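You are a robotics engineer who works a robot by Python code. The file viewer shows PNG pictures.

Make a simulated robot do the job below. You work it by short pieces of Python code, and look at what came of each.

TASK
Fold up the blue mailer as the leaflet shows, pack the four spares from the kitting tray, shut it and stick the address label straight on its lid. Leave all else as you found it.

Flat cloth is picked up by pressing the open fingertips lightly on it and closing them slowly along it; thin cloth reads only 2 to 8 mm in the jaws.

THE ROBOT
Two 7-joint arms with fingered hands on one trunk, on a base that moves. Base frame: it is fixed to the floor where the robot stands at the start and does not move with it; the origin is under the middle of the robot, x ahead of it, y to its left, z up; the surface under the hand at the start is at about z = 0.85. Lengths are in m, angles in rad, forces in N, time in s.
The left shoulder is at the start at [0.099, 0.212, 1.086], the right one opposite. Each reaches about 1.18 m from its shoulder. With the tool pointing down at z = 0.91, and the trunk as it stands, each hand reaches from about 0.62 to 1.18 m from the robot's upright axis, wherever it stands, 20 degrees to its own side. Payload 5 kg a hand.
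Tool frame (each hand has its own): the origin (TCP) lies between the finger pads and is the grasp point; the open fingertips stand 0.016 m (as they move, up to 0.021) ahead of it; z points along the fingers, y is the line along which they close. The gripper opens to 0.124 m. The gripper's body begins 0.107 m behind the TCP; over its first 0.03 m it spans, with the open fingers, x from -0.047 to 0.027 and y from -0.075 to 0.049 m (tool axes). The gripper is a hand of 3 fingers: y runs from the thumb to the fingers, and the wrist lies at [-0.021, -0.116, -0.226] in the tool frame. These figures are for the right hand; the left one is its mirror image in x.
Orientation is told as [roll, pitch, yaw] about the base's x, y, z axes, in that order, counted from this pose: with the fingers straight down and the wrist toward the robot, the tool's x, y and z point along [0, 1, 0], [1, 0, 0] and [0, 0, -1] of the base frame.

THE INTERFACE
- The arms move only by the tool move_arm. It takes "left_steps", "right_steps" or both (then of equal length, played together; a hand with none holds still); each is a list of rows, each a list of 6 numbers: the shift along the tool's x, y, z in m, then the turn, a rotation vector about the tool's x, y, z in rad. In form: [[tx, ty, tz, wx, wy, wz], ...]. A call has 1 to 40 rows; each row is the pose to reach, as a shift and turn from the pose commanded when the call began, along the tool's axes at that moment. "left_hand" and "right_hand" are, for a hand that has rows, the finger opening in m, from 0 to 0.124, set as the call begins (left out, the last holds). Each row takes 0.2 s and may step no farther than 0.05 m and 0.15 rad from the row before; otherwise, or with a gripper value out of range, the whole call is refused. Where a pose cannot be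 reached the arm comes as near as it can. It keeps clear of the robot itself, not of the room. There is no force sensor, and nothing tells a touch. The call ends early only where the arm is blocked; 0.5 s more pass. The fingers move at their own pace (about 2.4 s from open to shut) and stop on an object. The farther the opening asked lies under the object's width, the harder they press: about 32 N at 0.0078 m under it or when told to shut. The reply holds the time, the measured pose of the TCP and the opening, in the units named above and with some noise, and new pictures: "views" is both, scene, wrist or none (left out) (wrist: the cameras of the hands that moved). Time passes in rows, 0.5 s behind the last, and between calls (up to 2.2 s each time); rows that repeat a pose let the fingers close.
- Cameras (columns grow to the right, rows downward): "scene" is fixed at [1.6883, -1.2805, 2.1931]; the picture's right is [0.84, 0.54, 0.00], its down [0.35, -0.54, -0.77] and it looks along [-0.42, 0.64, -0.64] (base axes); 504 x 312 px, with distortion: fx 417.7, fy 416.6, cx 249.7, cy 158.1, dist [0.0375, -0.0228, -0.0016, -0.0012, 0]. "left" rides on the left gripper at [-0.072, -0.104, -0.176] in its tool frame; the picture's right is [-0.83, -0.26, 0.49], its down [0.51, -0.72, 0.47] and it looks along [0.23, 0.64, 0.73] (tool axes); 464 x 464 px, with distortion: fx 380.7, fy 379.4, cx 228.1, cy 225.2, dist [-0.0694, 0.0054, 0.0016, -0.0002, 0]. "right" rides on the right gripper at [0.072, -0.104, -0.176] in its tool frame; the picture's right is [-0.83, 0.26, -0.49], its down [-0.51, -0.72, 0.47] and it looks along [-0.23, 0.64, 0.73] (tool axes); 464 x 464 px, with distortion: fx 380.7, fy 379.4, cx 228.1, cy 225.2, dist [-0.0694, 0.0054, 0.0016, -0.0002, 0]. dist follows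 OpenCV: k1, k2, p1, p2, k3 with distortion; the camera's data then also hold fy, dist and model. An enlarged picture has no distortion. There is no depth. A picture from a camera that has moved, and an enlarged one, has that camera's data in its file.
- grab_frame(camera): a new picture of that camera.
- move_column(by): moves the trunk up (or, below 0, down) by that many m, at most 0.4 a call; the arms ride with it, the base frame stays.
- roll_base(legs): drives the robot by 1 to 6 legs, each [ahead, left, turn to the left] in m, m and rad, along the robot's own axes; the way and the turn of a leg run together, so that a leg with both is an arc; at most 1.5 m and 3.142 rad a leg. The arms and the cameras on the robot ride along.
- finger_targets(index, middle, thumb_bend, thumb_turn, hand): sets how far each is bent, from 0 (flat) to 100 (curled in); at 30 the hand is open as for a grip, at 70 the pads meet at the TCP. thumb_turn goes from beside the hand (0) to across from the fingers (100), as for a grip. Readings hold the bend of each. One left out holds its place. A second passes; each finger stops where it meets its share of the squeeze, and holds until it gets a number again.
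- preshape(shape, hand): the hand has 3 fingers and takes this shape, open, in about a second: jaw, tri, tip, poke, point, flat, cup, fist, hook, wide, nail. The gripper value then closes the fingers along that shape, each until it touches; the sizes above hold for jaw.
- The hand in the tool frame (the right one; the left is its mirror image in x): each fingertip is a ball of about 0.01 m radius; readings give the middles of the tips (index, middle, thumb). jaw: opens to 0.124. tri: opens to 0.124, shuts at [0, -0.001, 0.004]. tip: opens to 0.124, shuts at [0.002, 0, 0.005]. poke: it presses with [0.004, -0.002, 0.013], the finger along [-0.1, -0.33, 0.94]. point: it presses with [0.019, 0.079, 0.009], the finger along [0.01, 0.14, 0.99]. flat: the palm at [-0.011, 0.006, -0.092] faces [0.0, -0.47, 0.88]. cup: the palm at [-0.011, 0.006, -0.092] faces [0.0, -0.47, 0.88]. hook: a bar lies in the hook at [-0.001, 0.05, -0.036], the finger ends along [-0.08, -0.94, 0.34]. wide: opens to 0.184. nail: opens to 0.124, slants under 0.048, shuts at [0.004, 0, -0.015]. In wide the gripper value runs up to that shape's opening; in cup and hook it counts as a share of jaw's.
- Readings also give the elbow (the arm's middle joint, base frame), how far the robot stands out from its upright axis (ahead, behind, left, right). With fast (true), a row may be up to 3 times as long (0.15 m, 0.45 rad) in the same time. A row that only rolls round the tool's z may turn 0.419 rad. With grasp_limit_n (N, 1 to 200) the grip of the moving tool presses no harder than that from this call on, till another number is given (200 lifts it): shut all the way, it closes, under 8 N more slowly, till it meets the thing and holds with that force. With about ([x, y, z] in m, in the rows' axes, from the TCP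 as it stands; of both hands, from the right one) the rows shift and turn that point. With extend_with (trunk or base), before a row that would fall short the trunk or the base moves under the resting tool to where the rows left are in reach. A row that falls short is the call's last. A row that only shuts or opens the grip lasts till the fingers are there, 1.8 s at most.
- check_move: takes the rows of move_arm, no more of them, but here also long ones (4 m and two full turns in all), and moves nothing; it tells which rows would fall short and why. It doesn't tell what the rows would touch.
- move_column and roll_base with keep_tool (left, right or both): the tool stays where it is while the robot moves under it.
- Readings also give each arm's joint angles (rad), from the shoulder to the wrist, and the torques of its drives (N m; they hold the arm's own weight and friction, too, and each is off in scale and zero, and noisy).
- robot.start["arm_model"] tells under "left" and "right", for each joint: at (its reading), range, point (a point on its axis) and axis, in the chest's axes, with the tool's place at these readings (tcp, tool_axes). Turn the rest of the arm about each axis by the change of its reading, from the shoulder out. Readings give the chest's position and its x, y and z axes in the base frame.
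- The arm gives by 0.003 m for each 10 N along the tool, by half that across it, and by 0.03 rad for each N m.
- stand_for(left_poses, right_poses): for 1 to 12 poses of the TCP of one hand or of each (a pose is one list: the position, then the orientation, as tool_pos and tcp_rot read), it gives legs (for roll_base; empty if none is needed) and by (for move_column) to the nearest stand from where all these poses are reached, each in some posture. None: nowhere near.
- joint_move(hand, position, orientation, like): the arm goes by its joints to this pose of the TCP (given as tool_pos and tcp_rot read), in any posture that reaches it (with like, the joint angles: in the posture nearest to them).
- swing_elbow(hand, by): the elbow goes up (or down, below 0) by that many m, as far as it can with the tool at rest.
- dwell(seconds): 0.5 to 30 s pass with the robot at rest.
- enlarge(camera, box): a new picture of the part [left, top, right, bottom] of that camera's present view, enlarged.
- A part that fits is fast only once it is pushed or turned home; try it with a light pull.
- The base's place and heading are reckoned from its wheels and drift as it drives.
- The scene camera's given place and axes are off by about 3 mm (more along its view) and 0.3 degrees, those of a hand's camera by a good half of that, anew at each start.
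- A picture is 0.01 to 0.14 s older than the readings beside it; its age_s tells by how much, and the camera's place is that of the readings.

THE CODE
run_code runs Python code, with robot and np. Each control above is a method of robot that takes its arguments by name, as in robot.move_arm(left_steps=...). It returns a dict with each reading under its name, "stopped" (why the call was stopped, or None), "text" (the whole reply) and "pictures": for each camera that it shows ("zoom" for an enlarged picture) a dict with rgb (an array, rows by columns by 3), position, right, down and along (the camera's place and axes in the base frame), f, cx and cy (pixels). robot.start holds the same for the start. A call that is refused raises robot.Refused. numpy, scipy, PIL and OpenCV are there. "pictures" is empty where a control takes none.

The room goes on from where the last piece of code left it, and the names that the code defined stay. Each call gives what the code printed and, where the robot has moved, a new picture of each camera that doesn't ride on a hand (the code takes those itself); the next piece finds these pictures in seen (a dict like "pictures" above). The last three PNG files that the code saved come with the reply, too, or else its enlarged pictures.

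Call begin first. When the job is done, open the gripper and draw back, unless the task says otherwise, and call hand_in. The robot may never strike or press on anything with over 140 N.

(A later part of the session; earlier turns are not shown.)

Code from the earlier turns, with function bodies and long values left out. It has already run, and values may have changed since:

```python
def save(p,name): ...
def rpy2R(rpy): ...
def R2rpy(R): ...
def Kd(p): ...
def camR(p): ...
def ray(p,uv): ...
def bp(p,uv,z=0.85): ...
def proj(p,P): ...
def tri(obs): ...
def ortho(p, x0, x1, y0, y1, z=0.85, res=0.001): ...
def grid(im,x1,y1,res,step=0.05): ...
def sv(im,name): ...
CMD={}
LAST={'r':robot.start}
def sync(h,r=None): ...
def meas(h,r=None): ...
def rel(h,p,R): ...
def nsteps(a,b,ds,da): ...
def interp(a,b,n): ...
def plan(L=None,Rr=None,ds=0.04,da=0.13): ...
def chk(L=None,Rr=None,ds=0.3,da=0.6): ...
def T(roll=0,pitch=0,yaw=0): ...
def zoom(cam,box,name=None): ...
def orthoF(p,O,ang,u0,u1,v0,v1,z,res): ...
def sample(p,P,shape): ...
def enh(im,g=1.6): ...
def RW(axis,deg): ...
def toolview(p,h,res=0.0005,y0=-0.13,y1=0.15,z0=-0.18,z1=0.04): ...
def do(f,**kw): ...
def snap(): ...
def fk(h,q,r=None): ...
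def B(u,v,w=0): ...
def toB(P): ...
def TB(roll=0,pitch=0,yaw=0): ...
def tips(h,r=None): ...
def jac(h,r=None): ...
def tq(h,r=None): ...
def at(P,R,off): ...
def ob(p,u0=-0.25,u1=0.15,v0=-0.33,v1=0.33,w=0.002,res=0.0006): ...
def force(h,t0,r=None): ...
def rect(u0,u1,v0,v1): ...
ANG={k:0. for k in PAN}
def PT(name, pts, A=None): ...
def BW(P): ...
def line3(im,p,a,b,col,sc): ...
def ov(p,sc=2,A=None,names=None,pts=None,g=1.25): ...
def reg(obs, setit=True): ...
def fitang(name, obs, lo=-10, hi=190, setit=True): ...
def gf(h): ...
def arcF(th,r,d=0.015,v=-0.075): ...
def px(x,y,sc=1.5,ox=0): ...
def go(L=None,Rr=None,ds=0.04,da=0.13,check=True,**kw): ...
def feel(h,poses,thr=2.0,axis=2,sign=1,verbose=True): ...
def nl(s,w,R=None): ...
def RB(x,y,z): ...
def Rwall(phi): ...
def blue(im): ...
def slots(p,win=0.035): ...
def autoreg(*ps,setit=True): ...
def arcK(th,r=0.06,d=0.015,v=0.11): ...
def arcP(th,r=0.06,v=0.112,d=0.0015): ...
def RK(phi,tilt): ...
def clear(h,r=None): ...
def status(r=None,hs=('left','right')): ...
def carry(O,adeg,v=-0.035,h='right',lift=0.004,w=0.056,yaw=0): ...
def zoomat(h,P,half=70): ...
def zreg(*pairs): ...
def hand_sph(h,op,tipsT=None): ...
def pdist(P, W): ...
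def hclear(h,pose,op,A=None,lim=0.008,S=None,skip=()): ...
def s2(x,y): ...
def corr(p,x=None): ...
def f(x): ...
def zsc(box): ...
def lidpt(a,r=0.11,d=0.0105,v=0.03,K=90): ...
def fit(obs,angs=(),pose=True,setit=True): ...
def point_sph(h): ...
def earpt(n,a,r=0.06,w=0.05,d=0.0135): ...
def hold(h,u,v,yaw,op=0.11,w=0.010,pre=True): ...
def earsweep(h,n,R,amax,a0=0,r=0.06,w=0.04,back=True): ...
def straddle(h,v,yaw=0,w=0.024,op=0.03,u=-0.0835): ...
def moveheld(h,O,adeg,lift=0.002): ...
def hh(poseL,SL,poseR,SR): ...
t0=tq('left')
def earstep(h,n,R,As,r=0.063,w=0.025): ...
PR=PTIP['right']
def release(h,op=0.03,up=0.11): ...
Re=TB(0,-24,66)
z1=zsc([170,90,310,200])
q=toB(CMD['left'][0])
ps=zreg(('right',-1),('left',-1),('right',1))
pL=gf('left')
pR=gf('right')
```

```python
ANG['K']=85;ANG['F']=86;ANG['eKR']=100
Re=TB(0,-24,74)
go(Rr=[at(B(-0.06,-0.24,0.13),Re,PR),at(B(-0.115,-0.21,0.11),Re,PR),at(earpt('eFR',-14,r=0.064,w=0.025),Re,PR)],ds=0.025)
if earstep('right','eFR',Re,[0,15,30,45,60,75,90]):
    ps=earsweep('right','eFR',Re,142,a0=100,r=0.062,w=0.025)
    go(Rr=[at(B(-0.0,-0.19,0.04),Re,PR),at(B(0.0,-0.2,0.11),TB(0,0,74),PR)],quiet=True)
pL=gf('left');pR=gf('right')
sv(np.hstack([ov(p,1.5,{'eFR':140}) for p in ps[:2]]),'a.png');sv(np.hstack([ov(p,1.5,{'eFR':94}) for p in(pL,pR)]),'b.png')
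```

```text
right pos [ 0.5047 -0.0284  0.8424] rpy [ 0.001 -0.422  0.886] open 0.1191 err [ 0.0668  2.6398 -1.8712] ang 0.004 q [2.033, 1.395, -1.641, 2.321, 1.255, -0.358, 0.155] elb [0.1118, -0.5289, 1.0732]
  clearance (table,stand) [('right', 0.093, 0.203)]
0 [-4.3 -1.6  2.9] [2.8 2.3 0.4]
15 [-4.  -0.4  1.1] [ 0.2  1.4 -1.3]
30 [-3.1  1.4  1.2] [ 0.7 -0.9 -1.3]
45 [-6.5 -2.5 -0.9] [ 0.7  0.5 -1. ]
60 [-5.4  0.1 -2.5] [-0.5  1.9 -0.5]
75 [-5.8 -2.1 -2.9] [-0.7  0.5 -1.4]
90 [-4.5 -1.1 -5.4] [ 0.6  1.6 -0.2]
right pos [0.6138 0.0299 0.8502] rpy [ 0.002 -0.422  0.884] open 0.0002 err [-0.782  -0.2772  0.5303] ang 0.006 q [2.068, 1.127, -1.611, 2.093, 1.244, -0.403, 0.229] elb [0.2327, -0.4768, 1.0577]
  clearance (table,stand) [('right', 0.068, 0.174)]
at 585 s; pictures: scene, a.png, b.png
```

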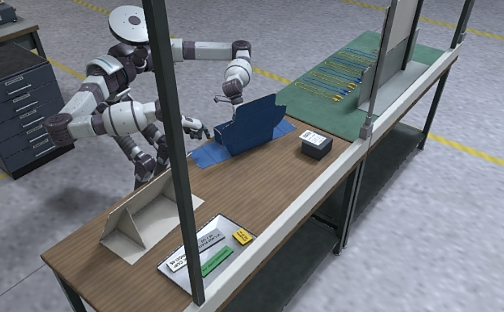

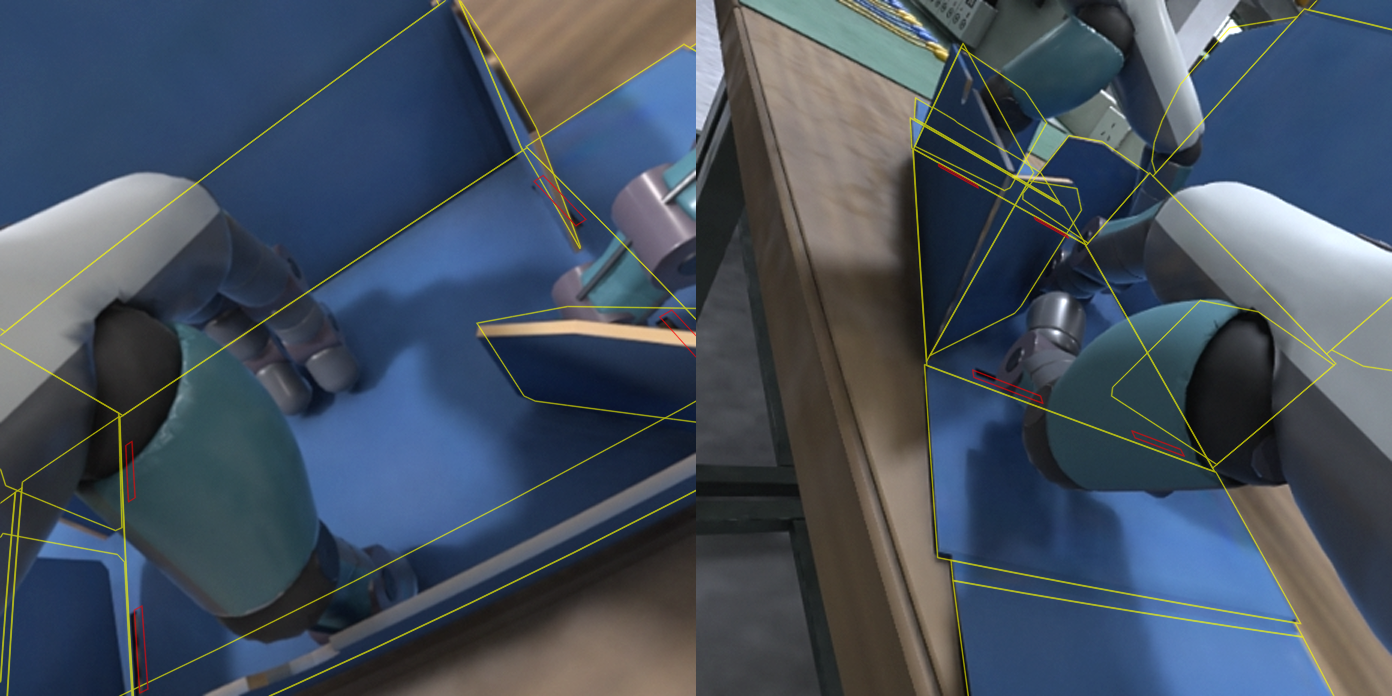

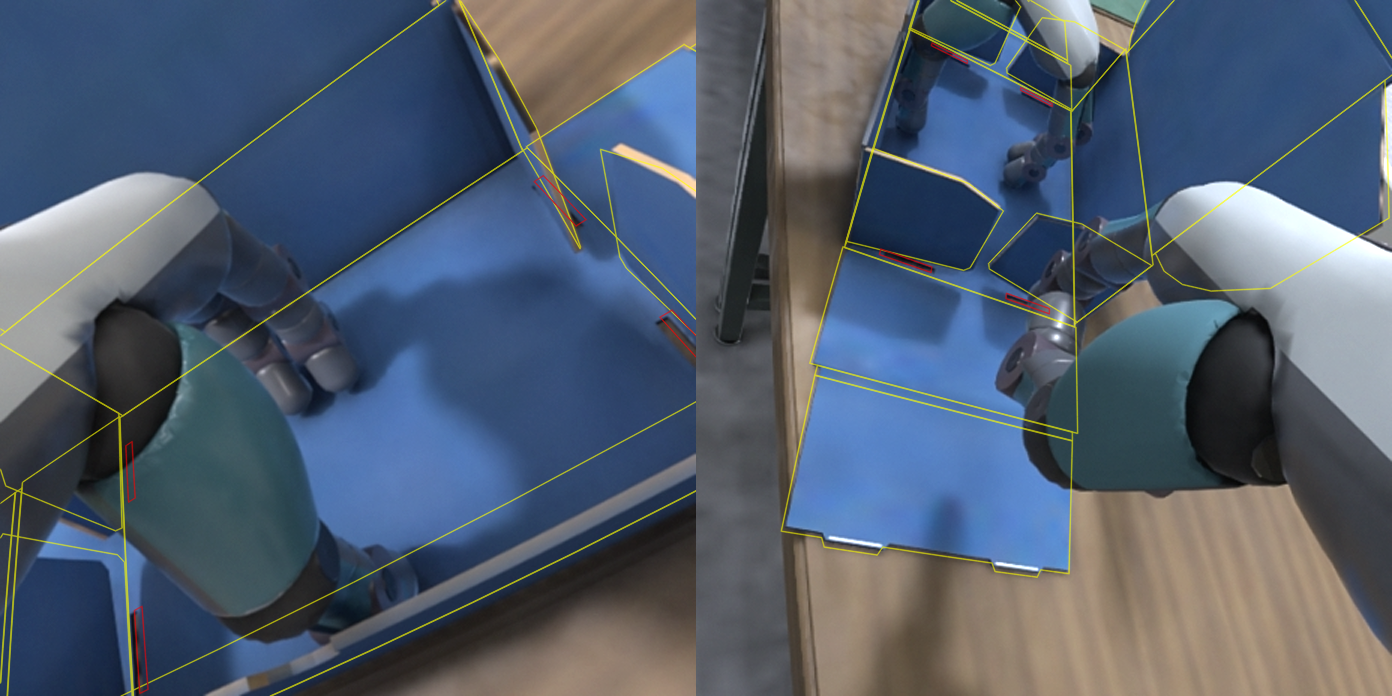

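```python
ANG['eFR']=93;ANG['F']=81
q=toB(CMD['left'][0])
go(L=[(B(-0.002,q[1],0.010),None)],ds=0.004,quiet=True)
Rn_=TB(0,-30,35)
def fpt(a,v=-0.085,r=0.068,d=0.0135): return BW(PT('F',[(-0.082-r,v,-d)],{'F':a}))[0]
for a in(70,96):print(hclear('right',at(fpt(a),Rn_,PR),0,{'F':max(a,81)},S=point_sph('right')),hh(CMD['left'],hand_sph('left',0.07),at(fpt(a),Rn_,PR),point_sph('right')))
go(Rr=[at(B(-0.1,-0.17,0.12),Rn_,PR),at(fpt(66),Rn_,PR)],ds=0.025,quiet=True)
t0=tq('right')
for a in(78,84,90,94,97):
    go(Rr=[at(fpt(a),Rn_,PR)],ds=0.004,quiet=True);print(a,-force('right',t0).round(1),(toB(tips('right'))[0]-toB(fpt(a)))*1000)
p1=gf('left')
go(Rr=[at(fpt(70),Rn_,PR),at(B(-0.1,-0.17,0.12),Rn_,PR),at(B(0.0,-0.2,0.13),TB(0,0,74),PR)],ds=0.025,quiet=True)
ps=zreg(('right',-1),('left',-1),('right',1))
pL=gf('left');pR=gf('right');ANG['F']=88
sv(np.hstack([ov(p,1.5) for p in(pL,pR)]),'b.png')
```

```text
cam-idx1 68
idxT/F:0 idx2/F:6 cam-idx1 52
right hand would fall short: row 6, 7, 8, 9, 10, 11, 12 (row 6: joint 4 at its end (1 is at the shoulder); short by 0.019 m and 0.105 rad; the last pose is in reach with the trunk moved by 0.05 m; with extend_with the robot looks for a place from which the rows are in reach)
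right fingertips at the last pose, as now bent (base frame): [[0.565, 0.13, 0.909], [0.465, 0.077, 0.926], [0.514, 0.124, 0.918]]
Traceback (most recent call last):
  File "code101", line 8, in <module>
    go(Rr=[at(B(-0.1,-0.17,0.12),Rn_,PR),at(fpt(66),Rn_,PR)],ds=0.025,quiet=True)
    ~~^^^^^^^^^^^^^^^^^^^^^^^^^^^^^^^^^^^^^^^^^^^^^^^^^^^^^^^^^^^^^^^^^^^^^^^^^^^
  File "code36", line 10, in go
    print(t);raise RuntimeError('out of reach (%d rows)'%n)
             ^^^^^^^^^^^^^^^^^^^^^^^^^^^^^^^^^^^^^^^^^^^^^^
RuntimeError: out of reach (12 rows)
at 587 s; pictures: scene
```

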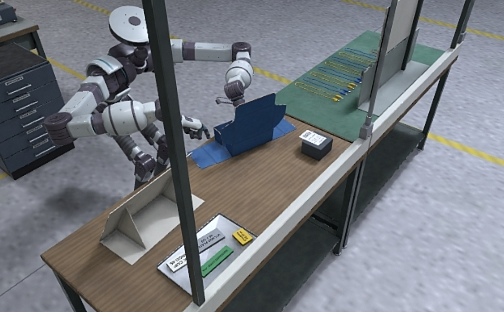

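```python
Rn_=TB(0,-24,70)
for a in(70,96):print(hclear('right',at(fpt(a,v=-0.1),Rn_,PR),0,{'F':max(a,81)},S=point_sph('right')),hh(CMD['left'],hand_sph('left',0.07),at(fpt(a,v=-0.1),Rn_,PR),point_sph('right')))
go(Rr=[at(B(-0.1,-0.17,0.13),Rn_,PR),at(B(-0.125,-0.11,0.11),Rn_,PR),at(fpt(68,v=-0.1),Rn_,PR)],ds=0.025,quiet=True)
t0=tq('right')
for a in(78,84,90,94,97):
    go(Rr=[at(fpt(a,v=-0.1),Rn_,PR)],ds=0.004,quiet=True);print(a,-force('right',t0).round(1),(toB(tips('right'))[0]-toB(fpt(a,v=-0.1)))*1000)
p1=gf('left')
go(Rr=[at(fpt(70,v=-0.1),Rn_,PR),at(B(-0.115,-0.13,0.13),Rn_,PR),at(B(0.0,-0.2,0.13),TB(0,0,74),PR)],ds=0.025,quiet=True)
ps=zreg(('right',-1),('left',-1),('right',1))
pL=gf('left');pR=gf('right');ANG['F']=88
sv(np.hstack([ov(p,1.5) for p in(pL,pR)]),'b.png')
```

```text
cam-idx1 72
idxT/F:-0 idx2/F:2 cam-idx1 65
78 [-0.8  2.2 -0.2] [ 0.0387 -1.1962 -0.1711]
84 [-5.  -1.4  2.6] [1.7421 0.2524 0.4198]
90 [ 1.   2.7 -2.1] [2.2338 0.955  1.1362]
94 [-3.1 -1.3 -0.8] [ 1.2359 -0.332  -0.5705]
97 [-3.5  3.4 -0.6] [-0.7048  0.0161  0.7871]
slots [(0.044, 0.122)]
at 597 s; pictures: scene, b.png
```

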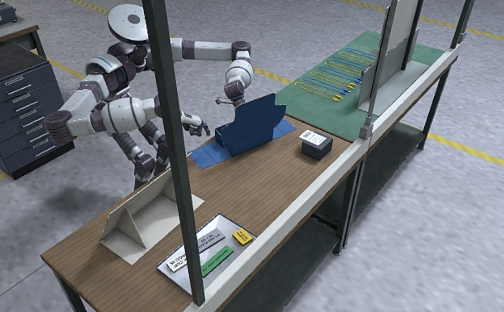

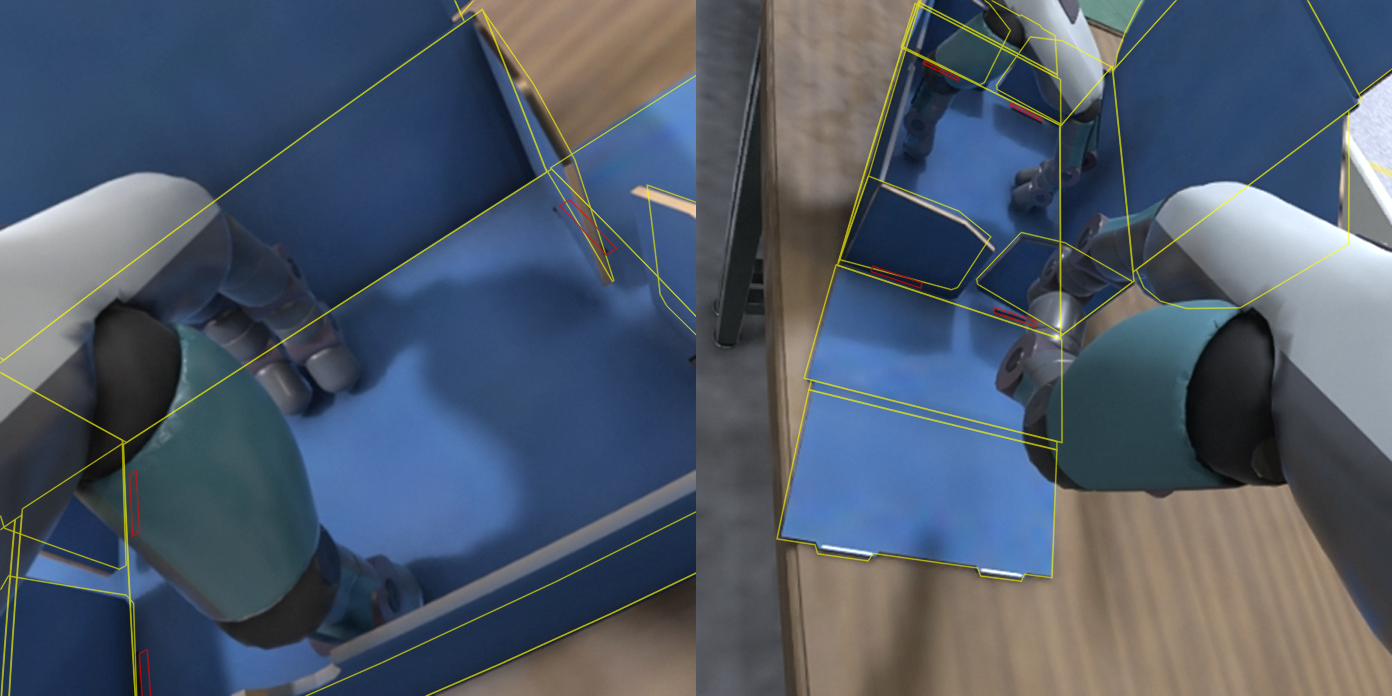

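```python
ANG['F']=91
q=toB(CMD['left'][0])
go(L=[(B(q[0],q[1],0.03),None)],ds=0.008,quiet=True)
go(L=[(B(-0.003,q[1],0.125),None)],lh=0.04,ds=0.015,quiet=True)
go(Rr=[at(B(-0.09,-0.36,0.14),TB(0,-15,70),PR)],quiet=True)
do('preshape',shape='flat',hand='right');do('finger_targets',index=5,middle=3,hand='right')
p=straddle('left',0.025,w=0.03)
r=LAST['r'];print(r['right_fingertips'],r['right_bend'])
FL={'right':np.array(r['right_fingertips'][:2]).mean(0)};FL['left']=FL['right']*[-1,1,1]
ps=zreg(('right',-1),('left',-1),('right',1))
pL=gf('left');pR=gf('right')
sv(np.hstack([ov(p,1.5) for p in(pL,pR)]),'b.png')
```

```text
left pos [0.645  0.2182 0.8777] rpy [ 0.     0.002 -0.404] open 0.0033 err [ 2.0365  1.4847 -2.3   ] ang 0.003 q [2.142, 0.799, -1.491, 1.997, 1.077, -1.183, 0.874] elb [0.3502, 0.6795, 1.081]
  clearance (table,stand) [('left', 0.146, 0.518)]
[[0.0145, 0.1115, -0.0227], [-0.0151, 0.1274, -0.019], [0.0511, 0.0692, -0.0585]] [5.0, 3.0, 32.0, 0.0]
slots [(0.044, -0.122), (-0.044, -0.122)]
O [0.7108 0.1626] a -22.26969839002373 shift [0.0001 0.0018] res mm [0.9804 0.8348]
at 609 s; pictures: scene, b.png
```

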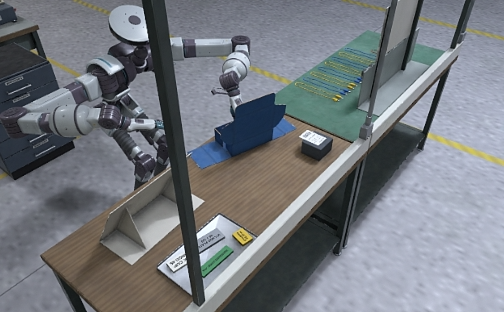

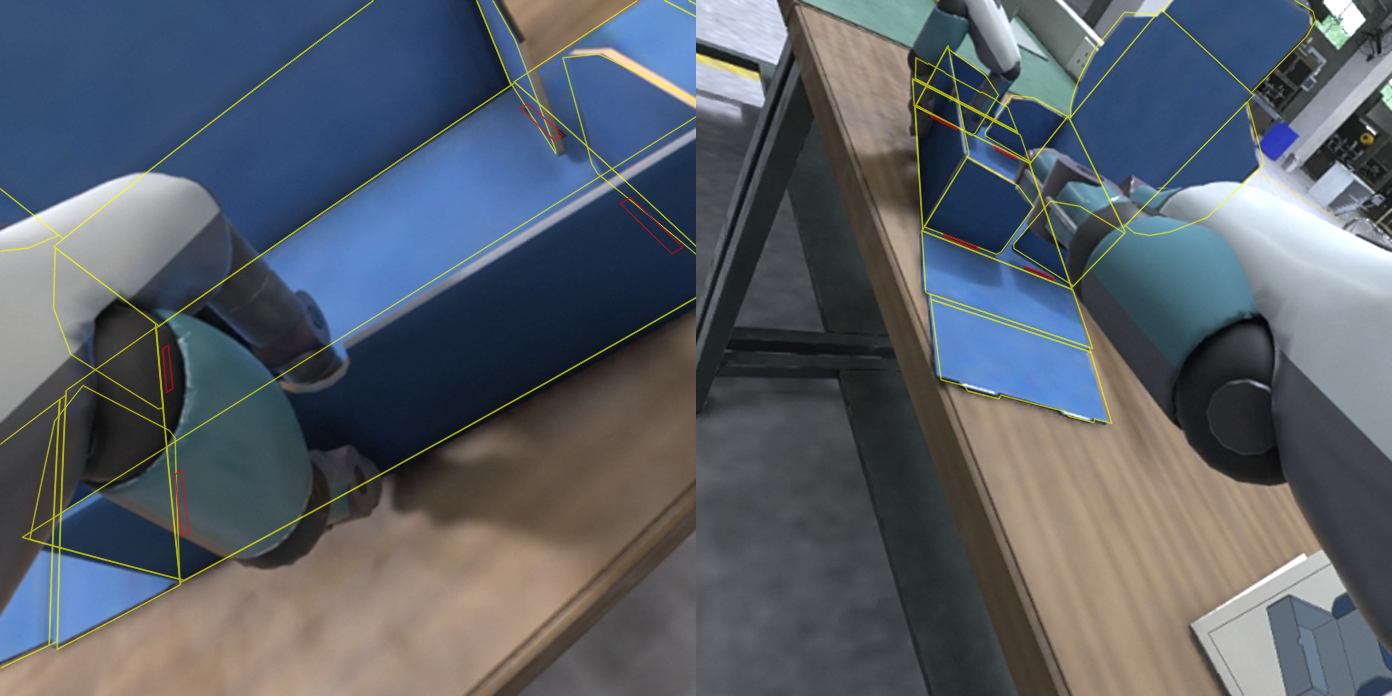

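```python
def tipbox(h,G,s,pitch=8,roll=8):
    ux=B(1,0)-B(0,0);vx=B(0,1)-B(0,0);c=B(0.082,-s*0.128,0)
    Rm=RW(ux,s*roll)@RW(vx,pitch)
    return (c+Rm@(G[0]-c)+[0,0,0.002],Rm@G[1])
G0=CMD['left'];Rf=TB(0,-24,72)
dv=np.array([np.cos(np.radians(72)),np.sin(np.radians(72))])
def fl(s,w,R=None,h='right',sg=-1): return at(B(-0.035-dv[0]*s,sg*(0.178+dv[1]*s),w),Rf if R is None else R,FL[h])
go(L=[tipbox('left',G0,-1)],ds=0.008,da=0.04)
go(Rr=[fl(0.19,0.09),fl(0.16,0.019)],ds=0.025)
print(toB(tips('right')))
pL=gf('left');pR=gf('right');z1=zsc([170,90,310,200])
sv(np.hstack([ov(p,1.5) for p in(pL,pR)]),'a.png');sv(ov(z1,2,names=[]),'b.png')
```

```text
left pos [0.6526 0.2226 0.9172] rpy [-0.14   0.133 -0.418] open 0.0016 err [ 1.1213  0.3537 -1.4301] ang 0.006 q [2.175, 0.784, -1.436, 1.861, 1.367, -1.215, 0.738] elb [0.3557, 0.6754, 1.0944]
  clearance (table,stand) [('left', 0.188, 0.534)]
right pos [ 0.4427 -0.1873  0.8012] rpy [ 0.003 -0.417  0.869] open 0.051 err [ 0.4094  0.2093 -0.1679] ang 0.004 q [2.135, 1.733, -1.854, 2.246, 2.21, -0.384, -0.974] elb [-0.0476, -0.5414, 1.0867]
  clearance (table,stand) [('right', 0.103, 0.203)]
[[-0.1007 -0.3328  0.0172]
 [-0.0676 -0.3266  0.0201]
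 [-0.1518 -0.3722  0.0329]]
at 613 s; pictures: scene, a.png, b.png
```

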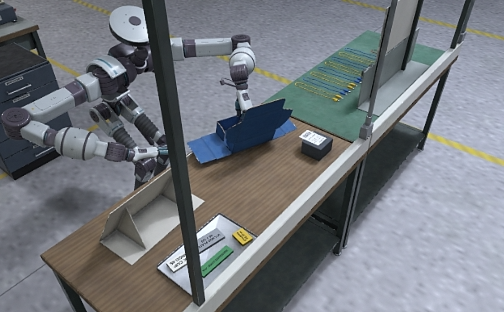

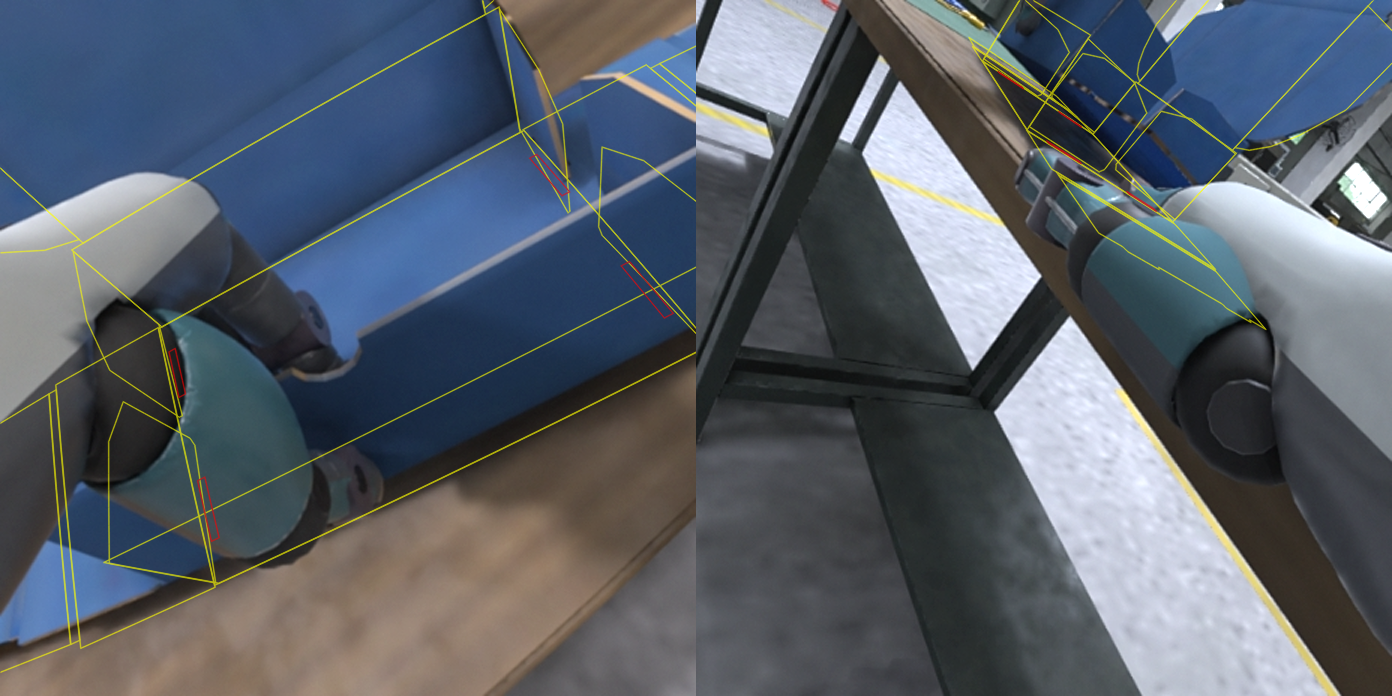

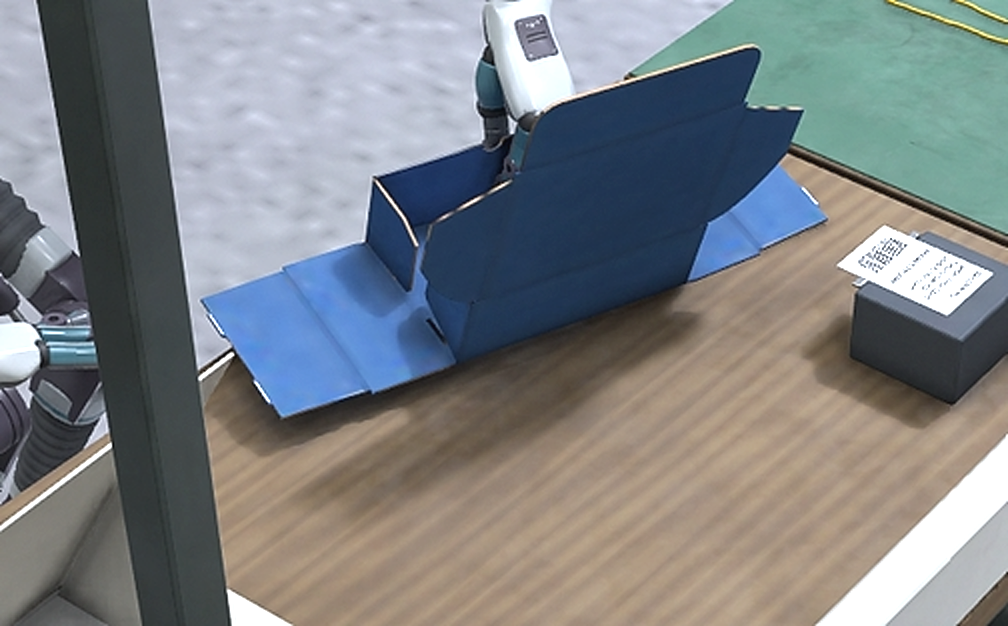

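```python
go(Rr=[fl(0.08,0.016)],ds=0.012,quiet=True);p1=gf('right')
go(Rr=[fl(0.0,0.016)],ds=0.012)
go(L=[(G0[0]+[0,0,0.002],G0[1])],ds=0.008,da=0.04,quiet=True)
t0=tq('left')
go(L=[(G0[0]-[0,0,0.011],G0[1])],ds=0.004);print(-force('left',t0))
ANG['SR']=28
pL=gf('left');pR=gf('right');z1=zsc([170,90,310,200])
sv(np.hstack([ov(p,1.5) for p in(pL,pR)]),'a.png');sv(ov(z1,2),'b.png')
```

```text
right pos [ 0.5449 -0.0664  0.7982] rpy [ 0.002 -0.416  0.87 ] open 0.051 err [-0.8124 -0.9724 -0.1679] ang 0.004 q [2.147, 1.365, -1.854, 2.178, 1.47, -0.248, -0.108] elb [0.1282, -0.5221, 1.0805]
  clearance (table,stand) [('right', 0.034, 0.137)]
left pos [0.6446 0.2163 0.8765] rpy [ 0.001 -0.007 -0.403] open 0.0015 err [ 1.6365 -0.4153  7.5   ] ang 0.007 q [2.147, 0.801, -1.497, 2.004, 1.068, -1.175, 0.883] elb [0.3524, 0.6815, 1.0822]
  clearance (table,stand) [('left', 0.145, 0.518)]
[-1.9511  0.4641 14.021 ]
at 620 s; pictures: scene, a.png, b.png
```

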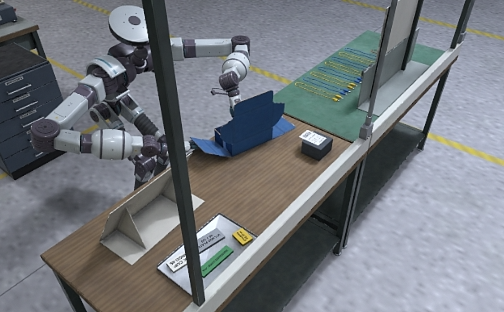

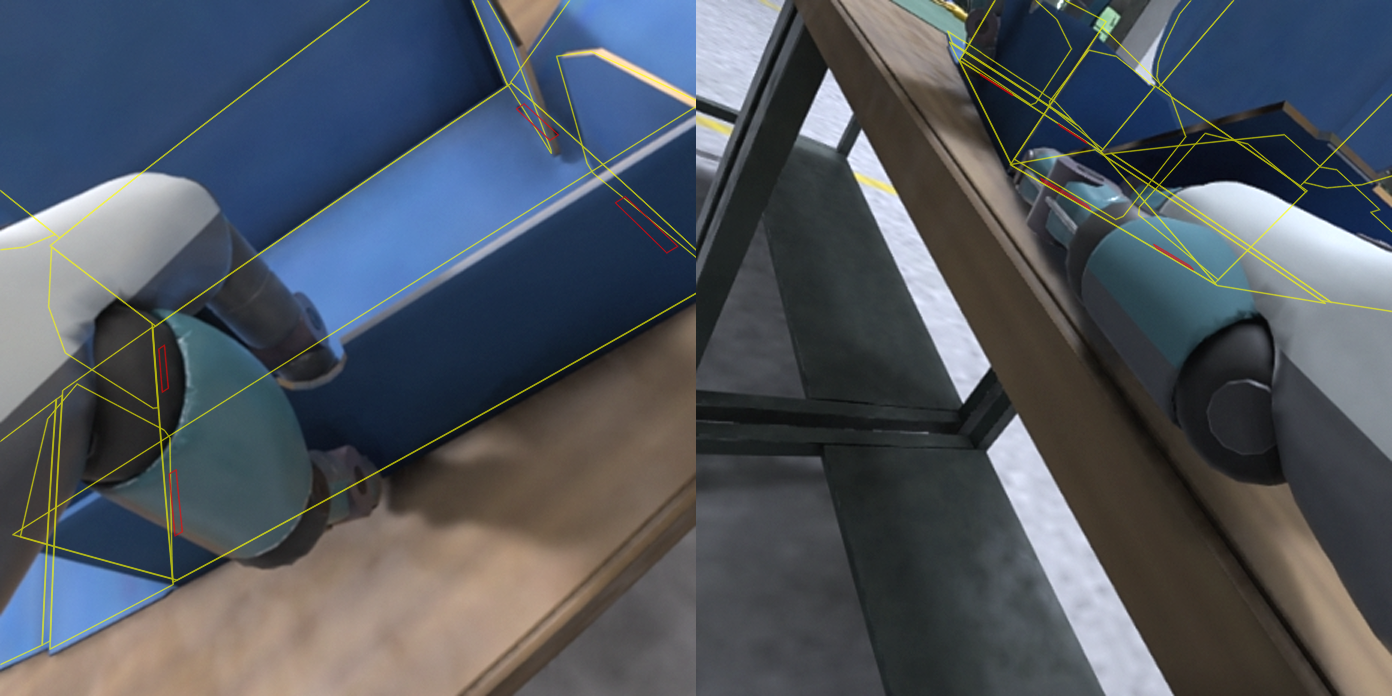

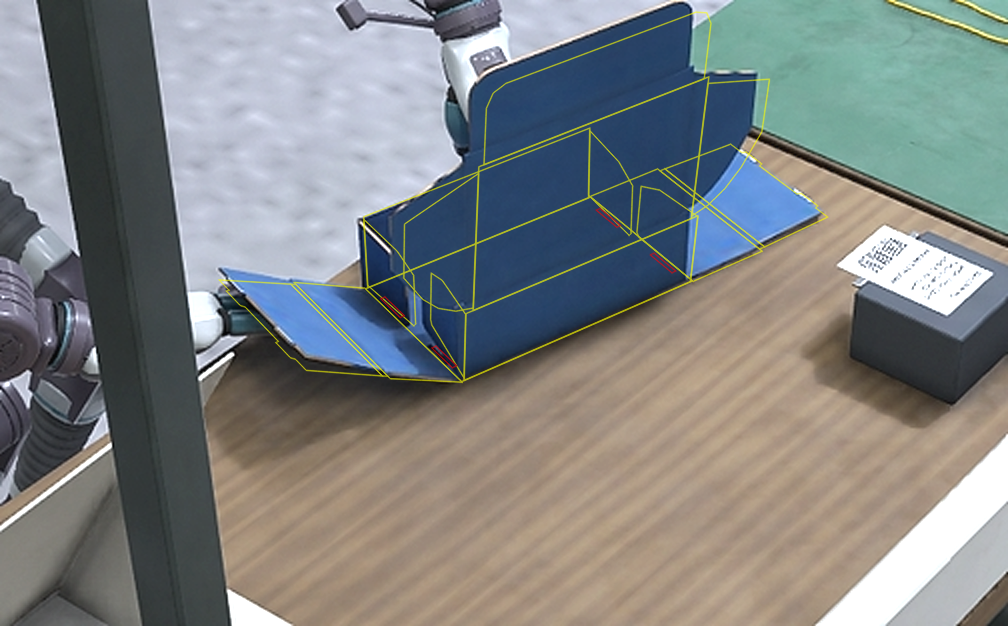

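```python
def spt(s,th,r=0.06,u=-0.04,d=0.0145):
    t=np.radians(th);return B(u,s*(0.128+r*np.cos(t)+d*np.sin(t)),0.003+r*np.sin(t)-d*np.cos(t))
t0=tq('right')
for th in(36,46,56,66,76):
    go(Rr=[at(spt(-1,th),Rf,FL['right'])],ds=0.006,quiet=True)
    print(th,(-force('right',t0)).round(1),((toB(tips('right')[:2].mean(0))-toB(spt(-1,th)))*1000).round(1))
ANG['SR']=76
pL=gf('left');pR=gf('right');z1=zsc([185,95,275,175])
sv(np.hstack([ov(p,1.5) for p in(pL,pR)]),'a.png');sv(ov(z1,2),'b.png')
```

```text
36 [ 0.6 -0.1 -1.7] [-1.1  2.2  2.6]
46 [-1.   1.2  0.2] [ 0.1 -0.5  0.3]
56 [ 3.   0.9 -1. ] [-1.  -1.1  3.9]
66 [-6. -2. -0.] [-1.3 -0.2  5.2]
76 [-1.   2.9  0.4] [-1.4  0.4  4.1]
at 624 s; pictures: scene, a.png, b.png
```

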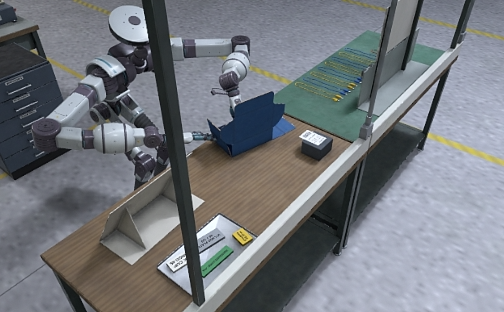

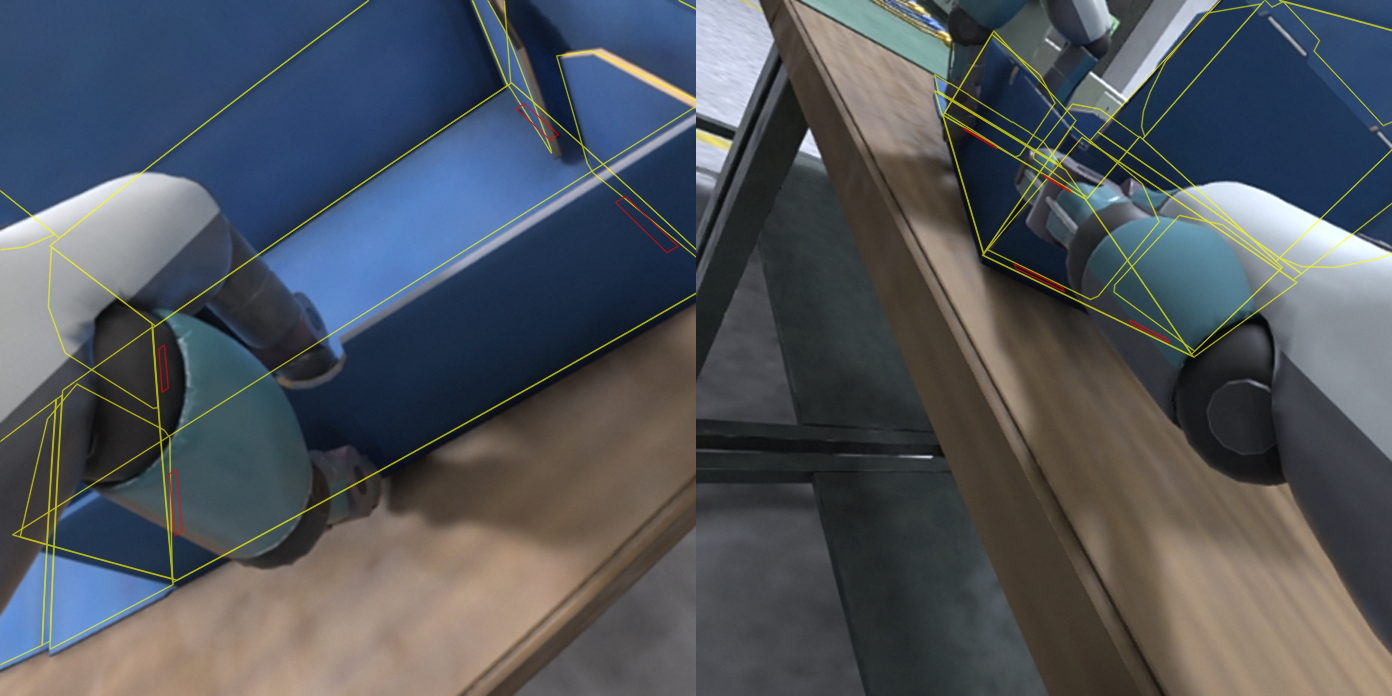

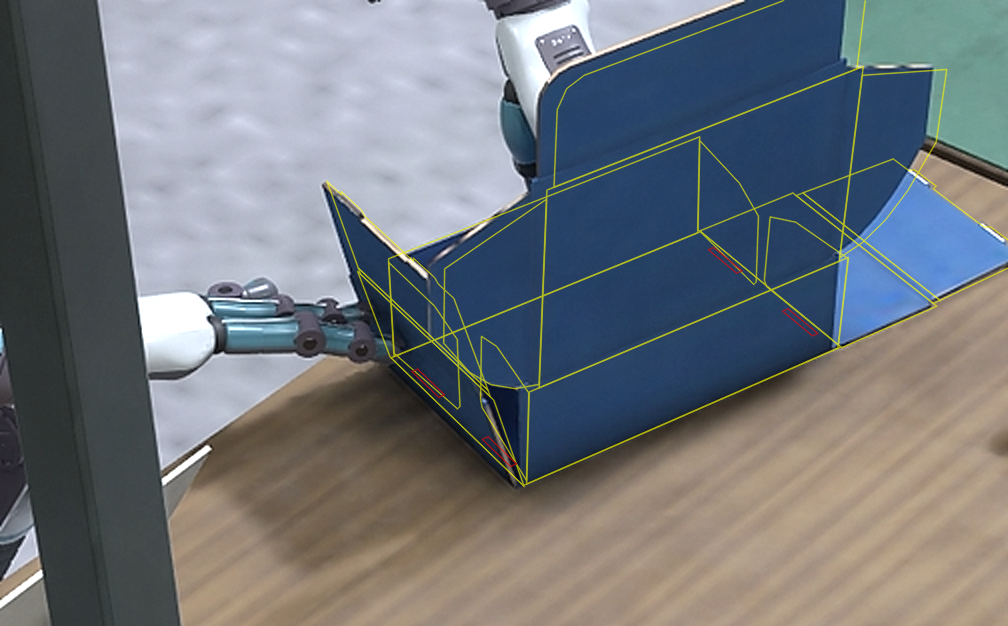

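```python
for th in(84,90,93):
    go(Rr=[at(spt(-1,th),Rf,FL['right'])],ds=0.005,quiet=True)
    print(th,(-force('right',t0)).round(1),((toB(tips('right')[:2].mean(0))-toB(spt(-1,th)))*1000).round(1))
ANG['SR']=90
pL=gf('left');z1=zsc([185,95,275,175])
go(Rr=[at(spt(-1,th),Rf,FL['right']) for th in(80,65,50,42)]+[at(B(-0.08,-0.3,0.03),Rf,FL['right']),at(B(-0.09,-0.34,0.1),Rf,FL['right'])],ds=0.015)
pR=gf('right');z2=zsc([185,95,275,175])
sv(np.hstack([ov(pL,1.5),ov(pR,1.5,{'SR':57})]),'a.png');sv(np.vstack([ov(z1,1.6),ov(z2,1.6,{'SR':57})]),'b.png')
```

```text
84 [-3.4 -0.4  1.8] [0.3 1.2 7.2]
90 [-4.2 -1.5  2.5] [-1.8  1.5 12. ]
93 [-3.8 -2.9 -2.9] [ 1.7  0.7 10.2]
right pos [ 0.4343 -0.194   0.8821] rpy [ 0.001 -0.42   0.87 ] open 0.0562 err [ 0.8778  0.5009 -0.2679] ang 0.003 q [2.197, 1.801, -1.71, 2.292, 2.154, -0.536, -0.787] elb [-0.0785, -0.5368, 1.0888]
  clearance (table,stand) [('right', 0.162, 0.248)]
at 632 s; pictures: scene, a.png, b.png
```

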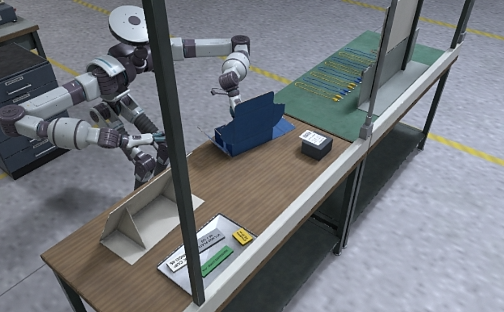

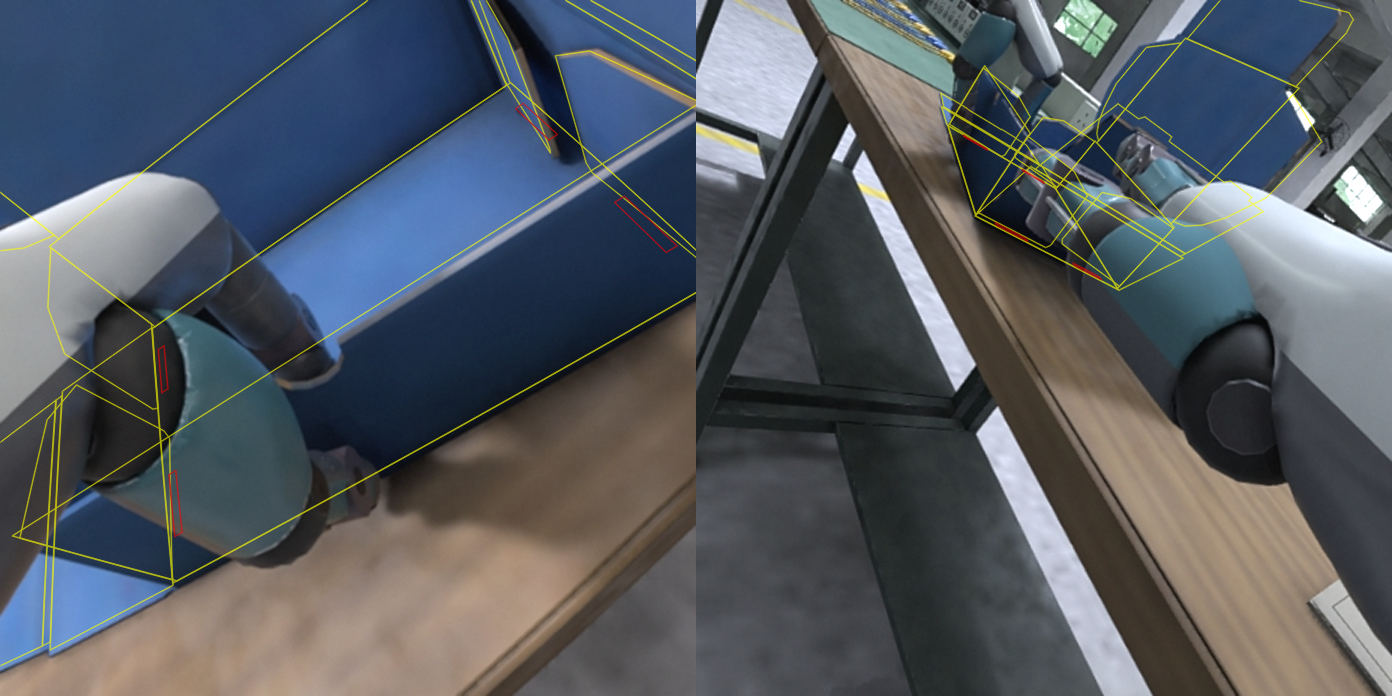

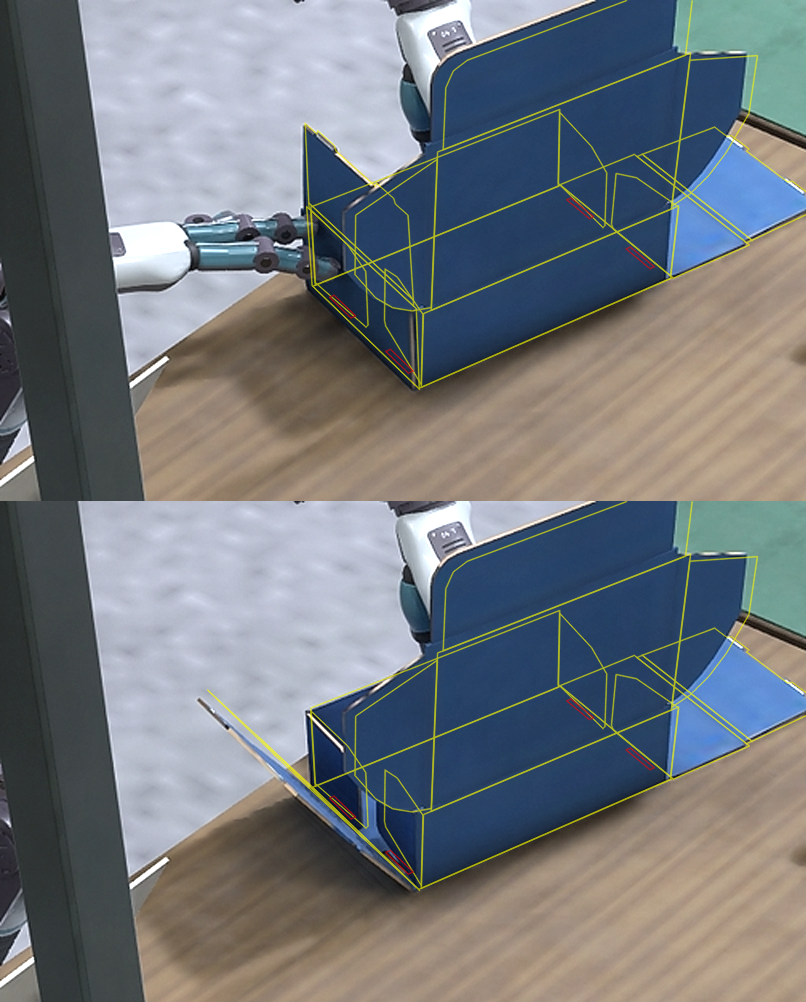

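```python
ANG.update(SR=54,K=88,lid=-0.5)
do('preshape',shape='jaw',hand='right');go(Rr=[(None,None)],rh=0.10,quiet=True)
def sideA(n,th,be): return {'S'+n:th,'p'+n:be/2,'I'+n:be/2}
def rollpose(n,th,be,pitch=None,op=None,r=0.062,u=-0.002,wt=0.04,yaw=90,vt=0.141):
    s=1 if n=='L' else -1
    Fp=PT('I'+n,[(u,s*(0.216+r),-0.0135)],sideA(n,th,be))[0]
    if pitch is None:
        d=Fp-np.array([u,s*vt,wt]);op=np.linalg.norm(d)-0.021;pitch=-np.degrees(np.arctan2(d[2],-s*d[1]))
    R=TB(0,pitch,-s*yaw)
    return at(B(*Fp),R,[0,op/2+0.0105,0.004]),op,pitch
ST=[(54,-14,-50,0.10),(54,0,-50,0.10),(66,12,-52,0.10),(78,24,-54,0.10),(90,36,-54,0.10),(90,50,-54,0.10)]+[(90,b,None,None) for b in(62,75,90,105,120,135,150,165,180)]
for th,be,p_,op in ST:
    ps,op,p_=rollpose('R',th,be,p_,op)
    print(th,be,'op %.3f pitch %.0f'%(op,p_),toB(ps[0]),hclear('right',ps,op,sideA('R',th,max(be,0)),lim=0.006),'|',hh(CMD['left'],hand_sph('left',0.003),ps,hand_sph('right',op)))
chk(Rr=[(rollpose('R',*ST[0])[0][0]+B(0,-0.05,0.03)-B(0,0,0),rollpose('R',*ST[0])[0][1])]+[rollpose('R',*s)[0] for s in ST])
```

```text
54 -14 op 0.100 pitch -50 [-0.002  -0.2784  0.0595] thT/table:1 | palm-idxT 224
54 0 op 0.100 pitch -50 [-0.002  -0.269   0.0726] mid2/IR:-1 idx2/IR:-1 idxT/IR:1 midT/IR:1 | palm-idxT 214
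66 12 op 0.100 pitch -52 [-0.002  -0.2297  0.0962] midT/IR:0 idxT/IR:0 | palm-idxT 178
78 24 op 0.100 pitch -54 [-0.002  -0.1842  0.1061] midT/IR:-0 idxT/IR:-0 | palm-idxT 137
90 36 op 0.100 pitch -54 [-0.002  -0.1394  0.1022] idxT/IR:-1 midT/IR:-1 | palm-idxT 94
90 50 op 0.100 pitch -54 [-0.002  -0.1254  0.094 ] idxT/IR:-1 midT/IR:-1 | palm-idxT 80
90 62 op 0.091 pitch -55 [-0.002  -0.112   0.0879] idxT/IR:-1 midT/IR:-1 thT/SR:0 | palm-idxT 69
90 75 op 0.086 pitch -47 [-0.002  -0.1074  0.0821] midT/IR:-1 idxT/IR:-1 thT/SR:0 | palm-idxT 61
90 90 op 0.080 pitch -38 [-0.002  -0.1039  0.0745] idxT/IR:-1 midT/IR:-1 thT/SR:0 | palm-idx2 57
90 105 op 0.072 pitch -29 [-0.002  -0.1024  0.0663] midT/IR:-1 idxT/IR:-1 thT/SR:-0 | palm-idx2 53
90 120 op 0.063 pitch -20 [-0.002  -0.1031  0.0581] idxT/IR:-2 midT/IR:-2 thT/SR:-0 | palm-idx1 53
90 135 op 0.052 pitch -10 [-0.002  -0.1057  0.0504] idxT/IR:-2 midT/IR:-2 thT/SR:-0 | palm-idx1 51
90 150 op 0.040 pitch 0 [-0.002  -0.1102  0.0438] midT/IR:-2 idxT/IR:-2 thT/SR:-0 | idx1-idx1 50
90 165 op 0.028 pitch 12 [-0.002  -0.1161  0.0386] idxT/IR:-2 midT/IR:-2 thT/SR:-1 th2/SR:2 th2/pR:3 | palm-idx1 44
90 180 op 0.016 pitch 28 [-0.002  -0.1229  0.035 ] th2/SR:-8 th2/pR:-8 midT/eKR:-7 idxT/IR:-2 midT/IR:-2 thT/SR:-1 th2/IR:-1 idxT/eFR:1 th2/eFR:3 thT/eFR:5 idxT/eKR:5 | palm-palm 34
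right hand would fall short: row 1, 2, 3, 4, 5, 6, 7, 8, 9, 10 (row 1: joint 5 at its end (1 is at the shoulder); short by 0.069 m and 0.227 rad; another posture of the arm reaches the last pose; with extend_with the robot looks for a place from which the rows are in reach)
right fingertips at the last pose, as now bent (base frame): [[0.674, 0.098, 0.853], [0.697, 0.09, 0.852], [0.642, -0.001, 0.908]]
at 635 s; pictures: scene
```

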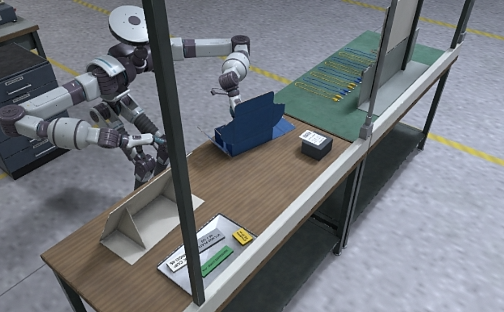

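```python
r=do('swing_elbow',hand='right',by=-0.12);status(hs=('right',))
def RP(n,th,be,pitch=None,op=None,wt=0.04,r=0.062,**k): return rollpose(n,th,be,pitch,op,r=r,wt=wt,**k)
ST=[(54,-22,-36,0.075),(54,-6,-36,0.075),(66,10,-37,0.075),(78,24,-38,0.075),(90,36,-39,0.075),(90,50,-40,0.075)]+[(90,b,None,None,wt,rr) for b,wt,rr in[(62,.066,.062),(75,.064,.062),(90,.06,.062),(105,.055,.061),(120,.048,.06),(135,.042,.059),(150,.036,.058),(165,.031,.057),(180,.029,.056)]]
for s_ in ST:
    ps,op,p_=RP('R',*s_);th,be=s_[:2]
    print(th,be,'op %.3f pitch %.0f'%(op,p_),toB(ps[0]),hclear('right',ps,op,sideA('R',th,max(be,0)),lim=0.005),'|',hh(CMD['left'],hand_sph('left',0.003),ps,hand_sph('right',op)))
P0=RP('R',*ST[0])[0];P0=(P0[0]+B(0,-0.04,0.02)-B(0,0,0),P0[1])
chk(Rr=[P0]+[RP('R',*s)[0] for s in ST])
```

```text
right pos [ 0.4345 -0.1941  0.8824] rpy [-0.001 -0.42   0.87 ] open 0.0998 err [1.0778 0.4009 0.0321] ang 0.002 q [2.96, 1.909, -2.327, 2.29, 1.913, -0.756, -0.607] elb [-0.085, -0.5261, 0.9847]
  clearance (table,stand) [('right', 0.16, 0.246)]
54 -22 op 0.075 pitch -36 [-0.002  -0.2815  0.0699]  | palm-idx2 227
54 -6 op 0.075 pitch -36 [-0.002  -0.2727  0.0861] mid2/IR:-3 idx2/IR:-3 | palm-idxT 219
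66 10 op 0.075 pitch -37 [-0.002  -0.2321  0.1148] idx2/IR:-3 mid2/IR:-3 idxT/IR:1 midT/IR:1 | palm-idxT 180
78 24 op 0.075 pitch -38 [-0.002  -0.1857  0.1263] midT/IR:0 idxT/IR:0 idx2/IR:5 mid2/IR:5 | palm-idxT 137
90 36 op 0.075 pitch -39 [-0.002  -0.1404  0.1217] midT/IR:-0 idxT/IR:-0 | palm-idxT 95
90 50 op 0.075 pitch -40 [-0.002  -0.126   0.1128] midT/IR:-1 idxT/IR:-1 | palm-idxT 80
90 62 op 0.071 pitch -45 [-0.002  -0.1116  0.1014] midT/IR:-1 idxT/IR:-1 thT/SR:0 | palm-idxT 69
90 75 op 0.070 pitch -37 [-0.002  -0.1069  0.0946] idxT/IR:-1 midT/IR:-1 thT/SR:0 | palm-idxT 61
90 90 op 0.069 pitch -28 [-0.002  -0.1033  0.0849] idxT/IR:-1 midT/IR:-1 thT/SR:-0 | palm-idx2 53
90 105 op 0.065 pitch -21 [-0.002  -0.1024  0.0742] idxT/IR:-1 midT/IR:-1 thT/SR:-0 | palm-idx2 51
90 120 op 0.059 pitch -16 [-0.002  -0.1036  0.0627] idxT/IR:-2 midT/IR:-2 thT/SR:-0 | palm-idx1 50
90 135 op 0.050 pitch -11 [-0.002  -0.1068  0.0525] idxT/IR:-2 midT/IR:-2 thT/SR:-0 | palm-idx1 52
90 150 op 0.039 pitch -7 [-0.002  -0.1117  0.0435] midT/IR:-2 idxT/IR:-2 thT/SR:-0 | idx1-idx1 57
90 165 op 0.026 pitch -4 [-0.002  -0.1179  0.0366] idxT/IR:-2 midT/IR:-2 thT/SR:-1 | idx1-idx1 64
90 180 op 0.011 pitch 0 [-0.002  -0.1247  0.033 ] midT/eKR:-7 idxT/IR:-2 midT/IR:-1 thT/SR:-1 idxT/eFR:1 | palm-idx1 68
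every row is in reach
right fingertips at the last pose, as now bent (base frame): [[0.677, 0.105, 0.877], [0.7, 0.097, 0.877], [0.639, -0.009, 0.878]]
at 637 s; pictures: scene
```

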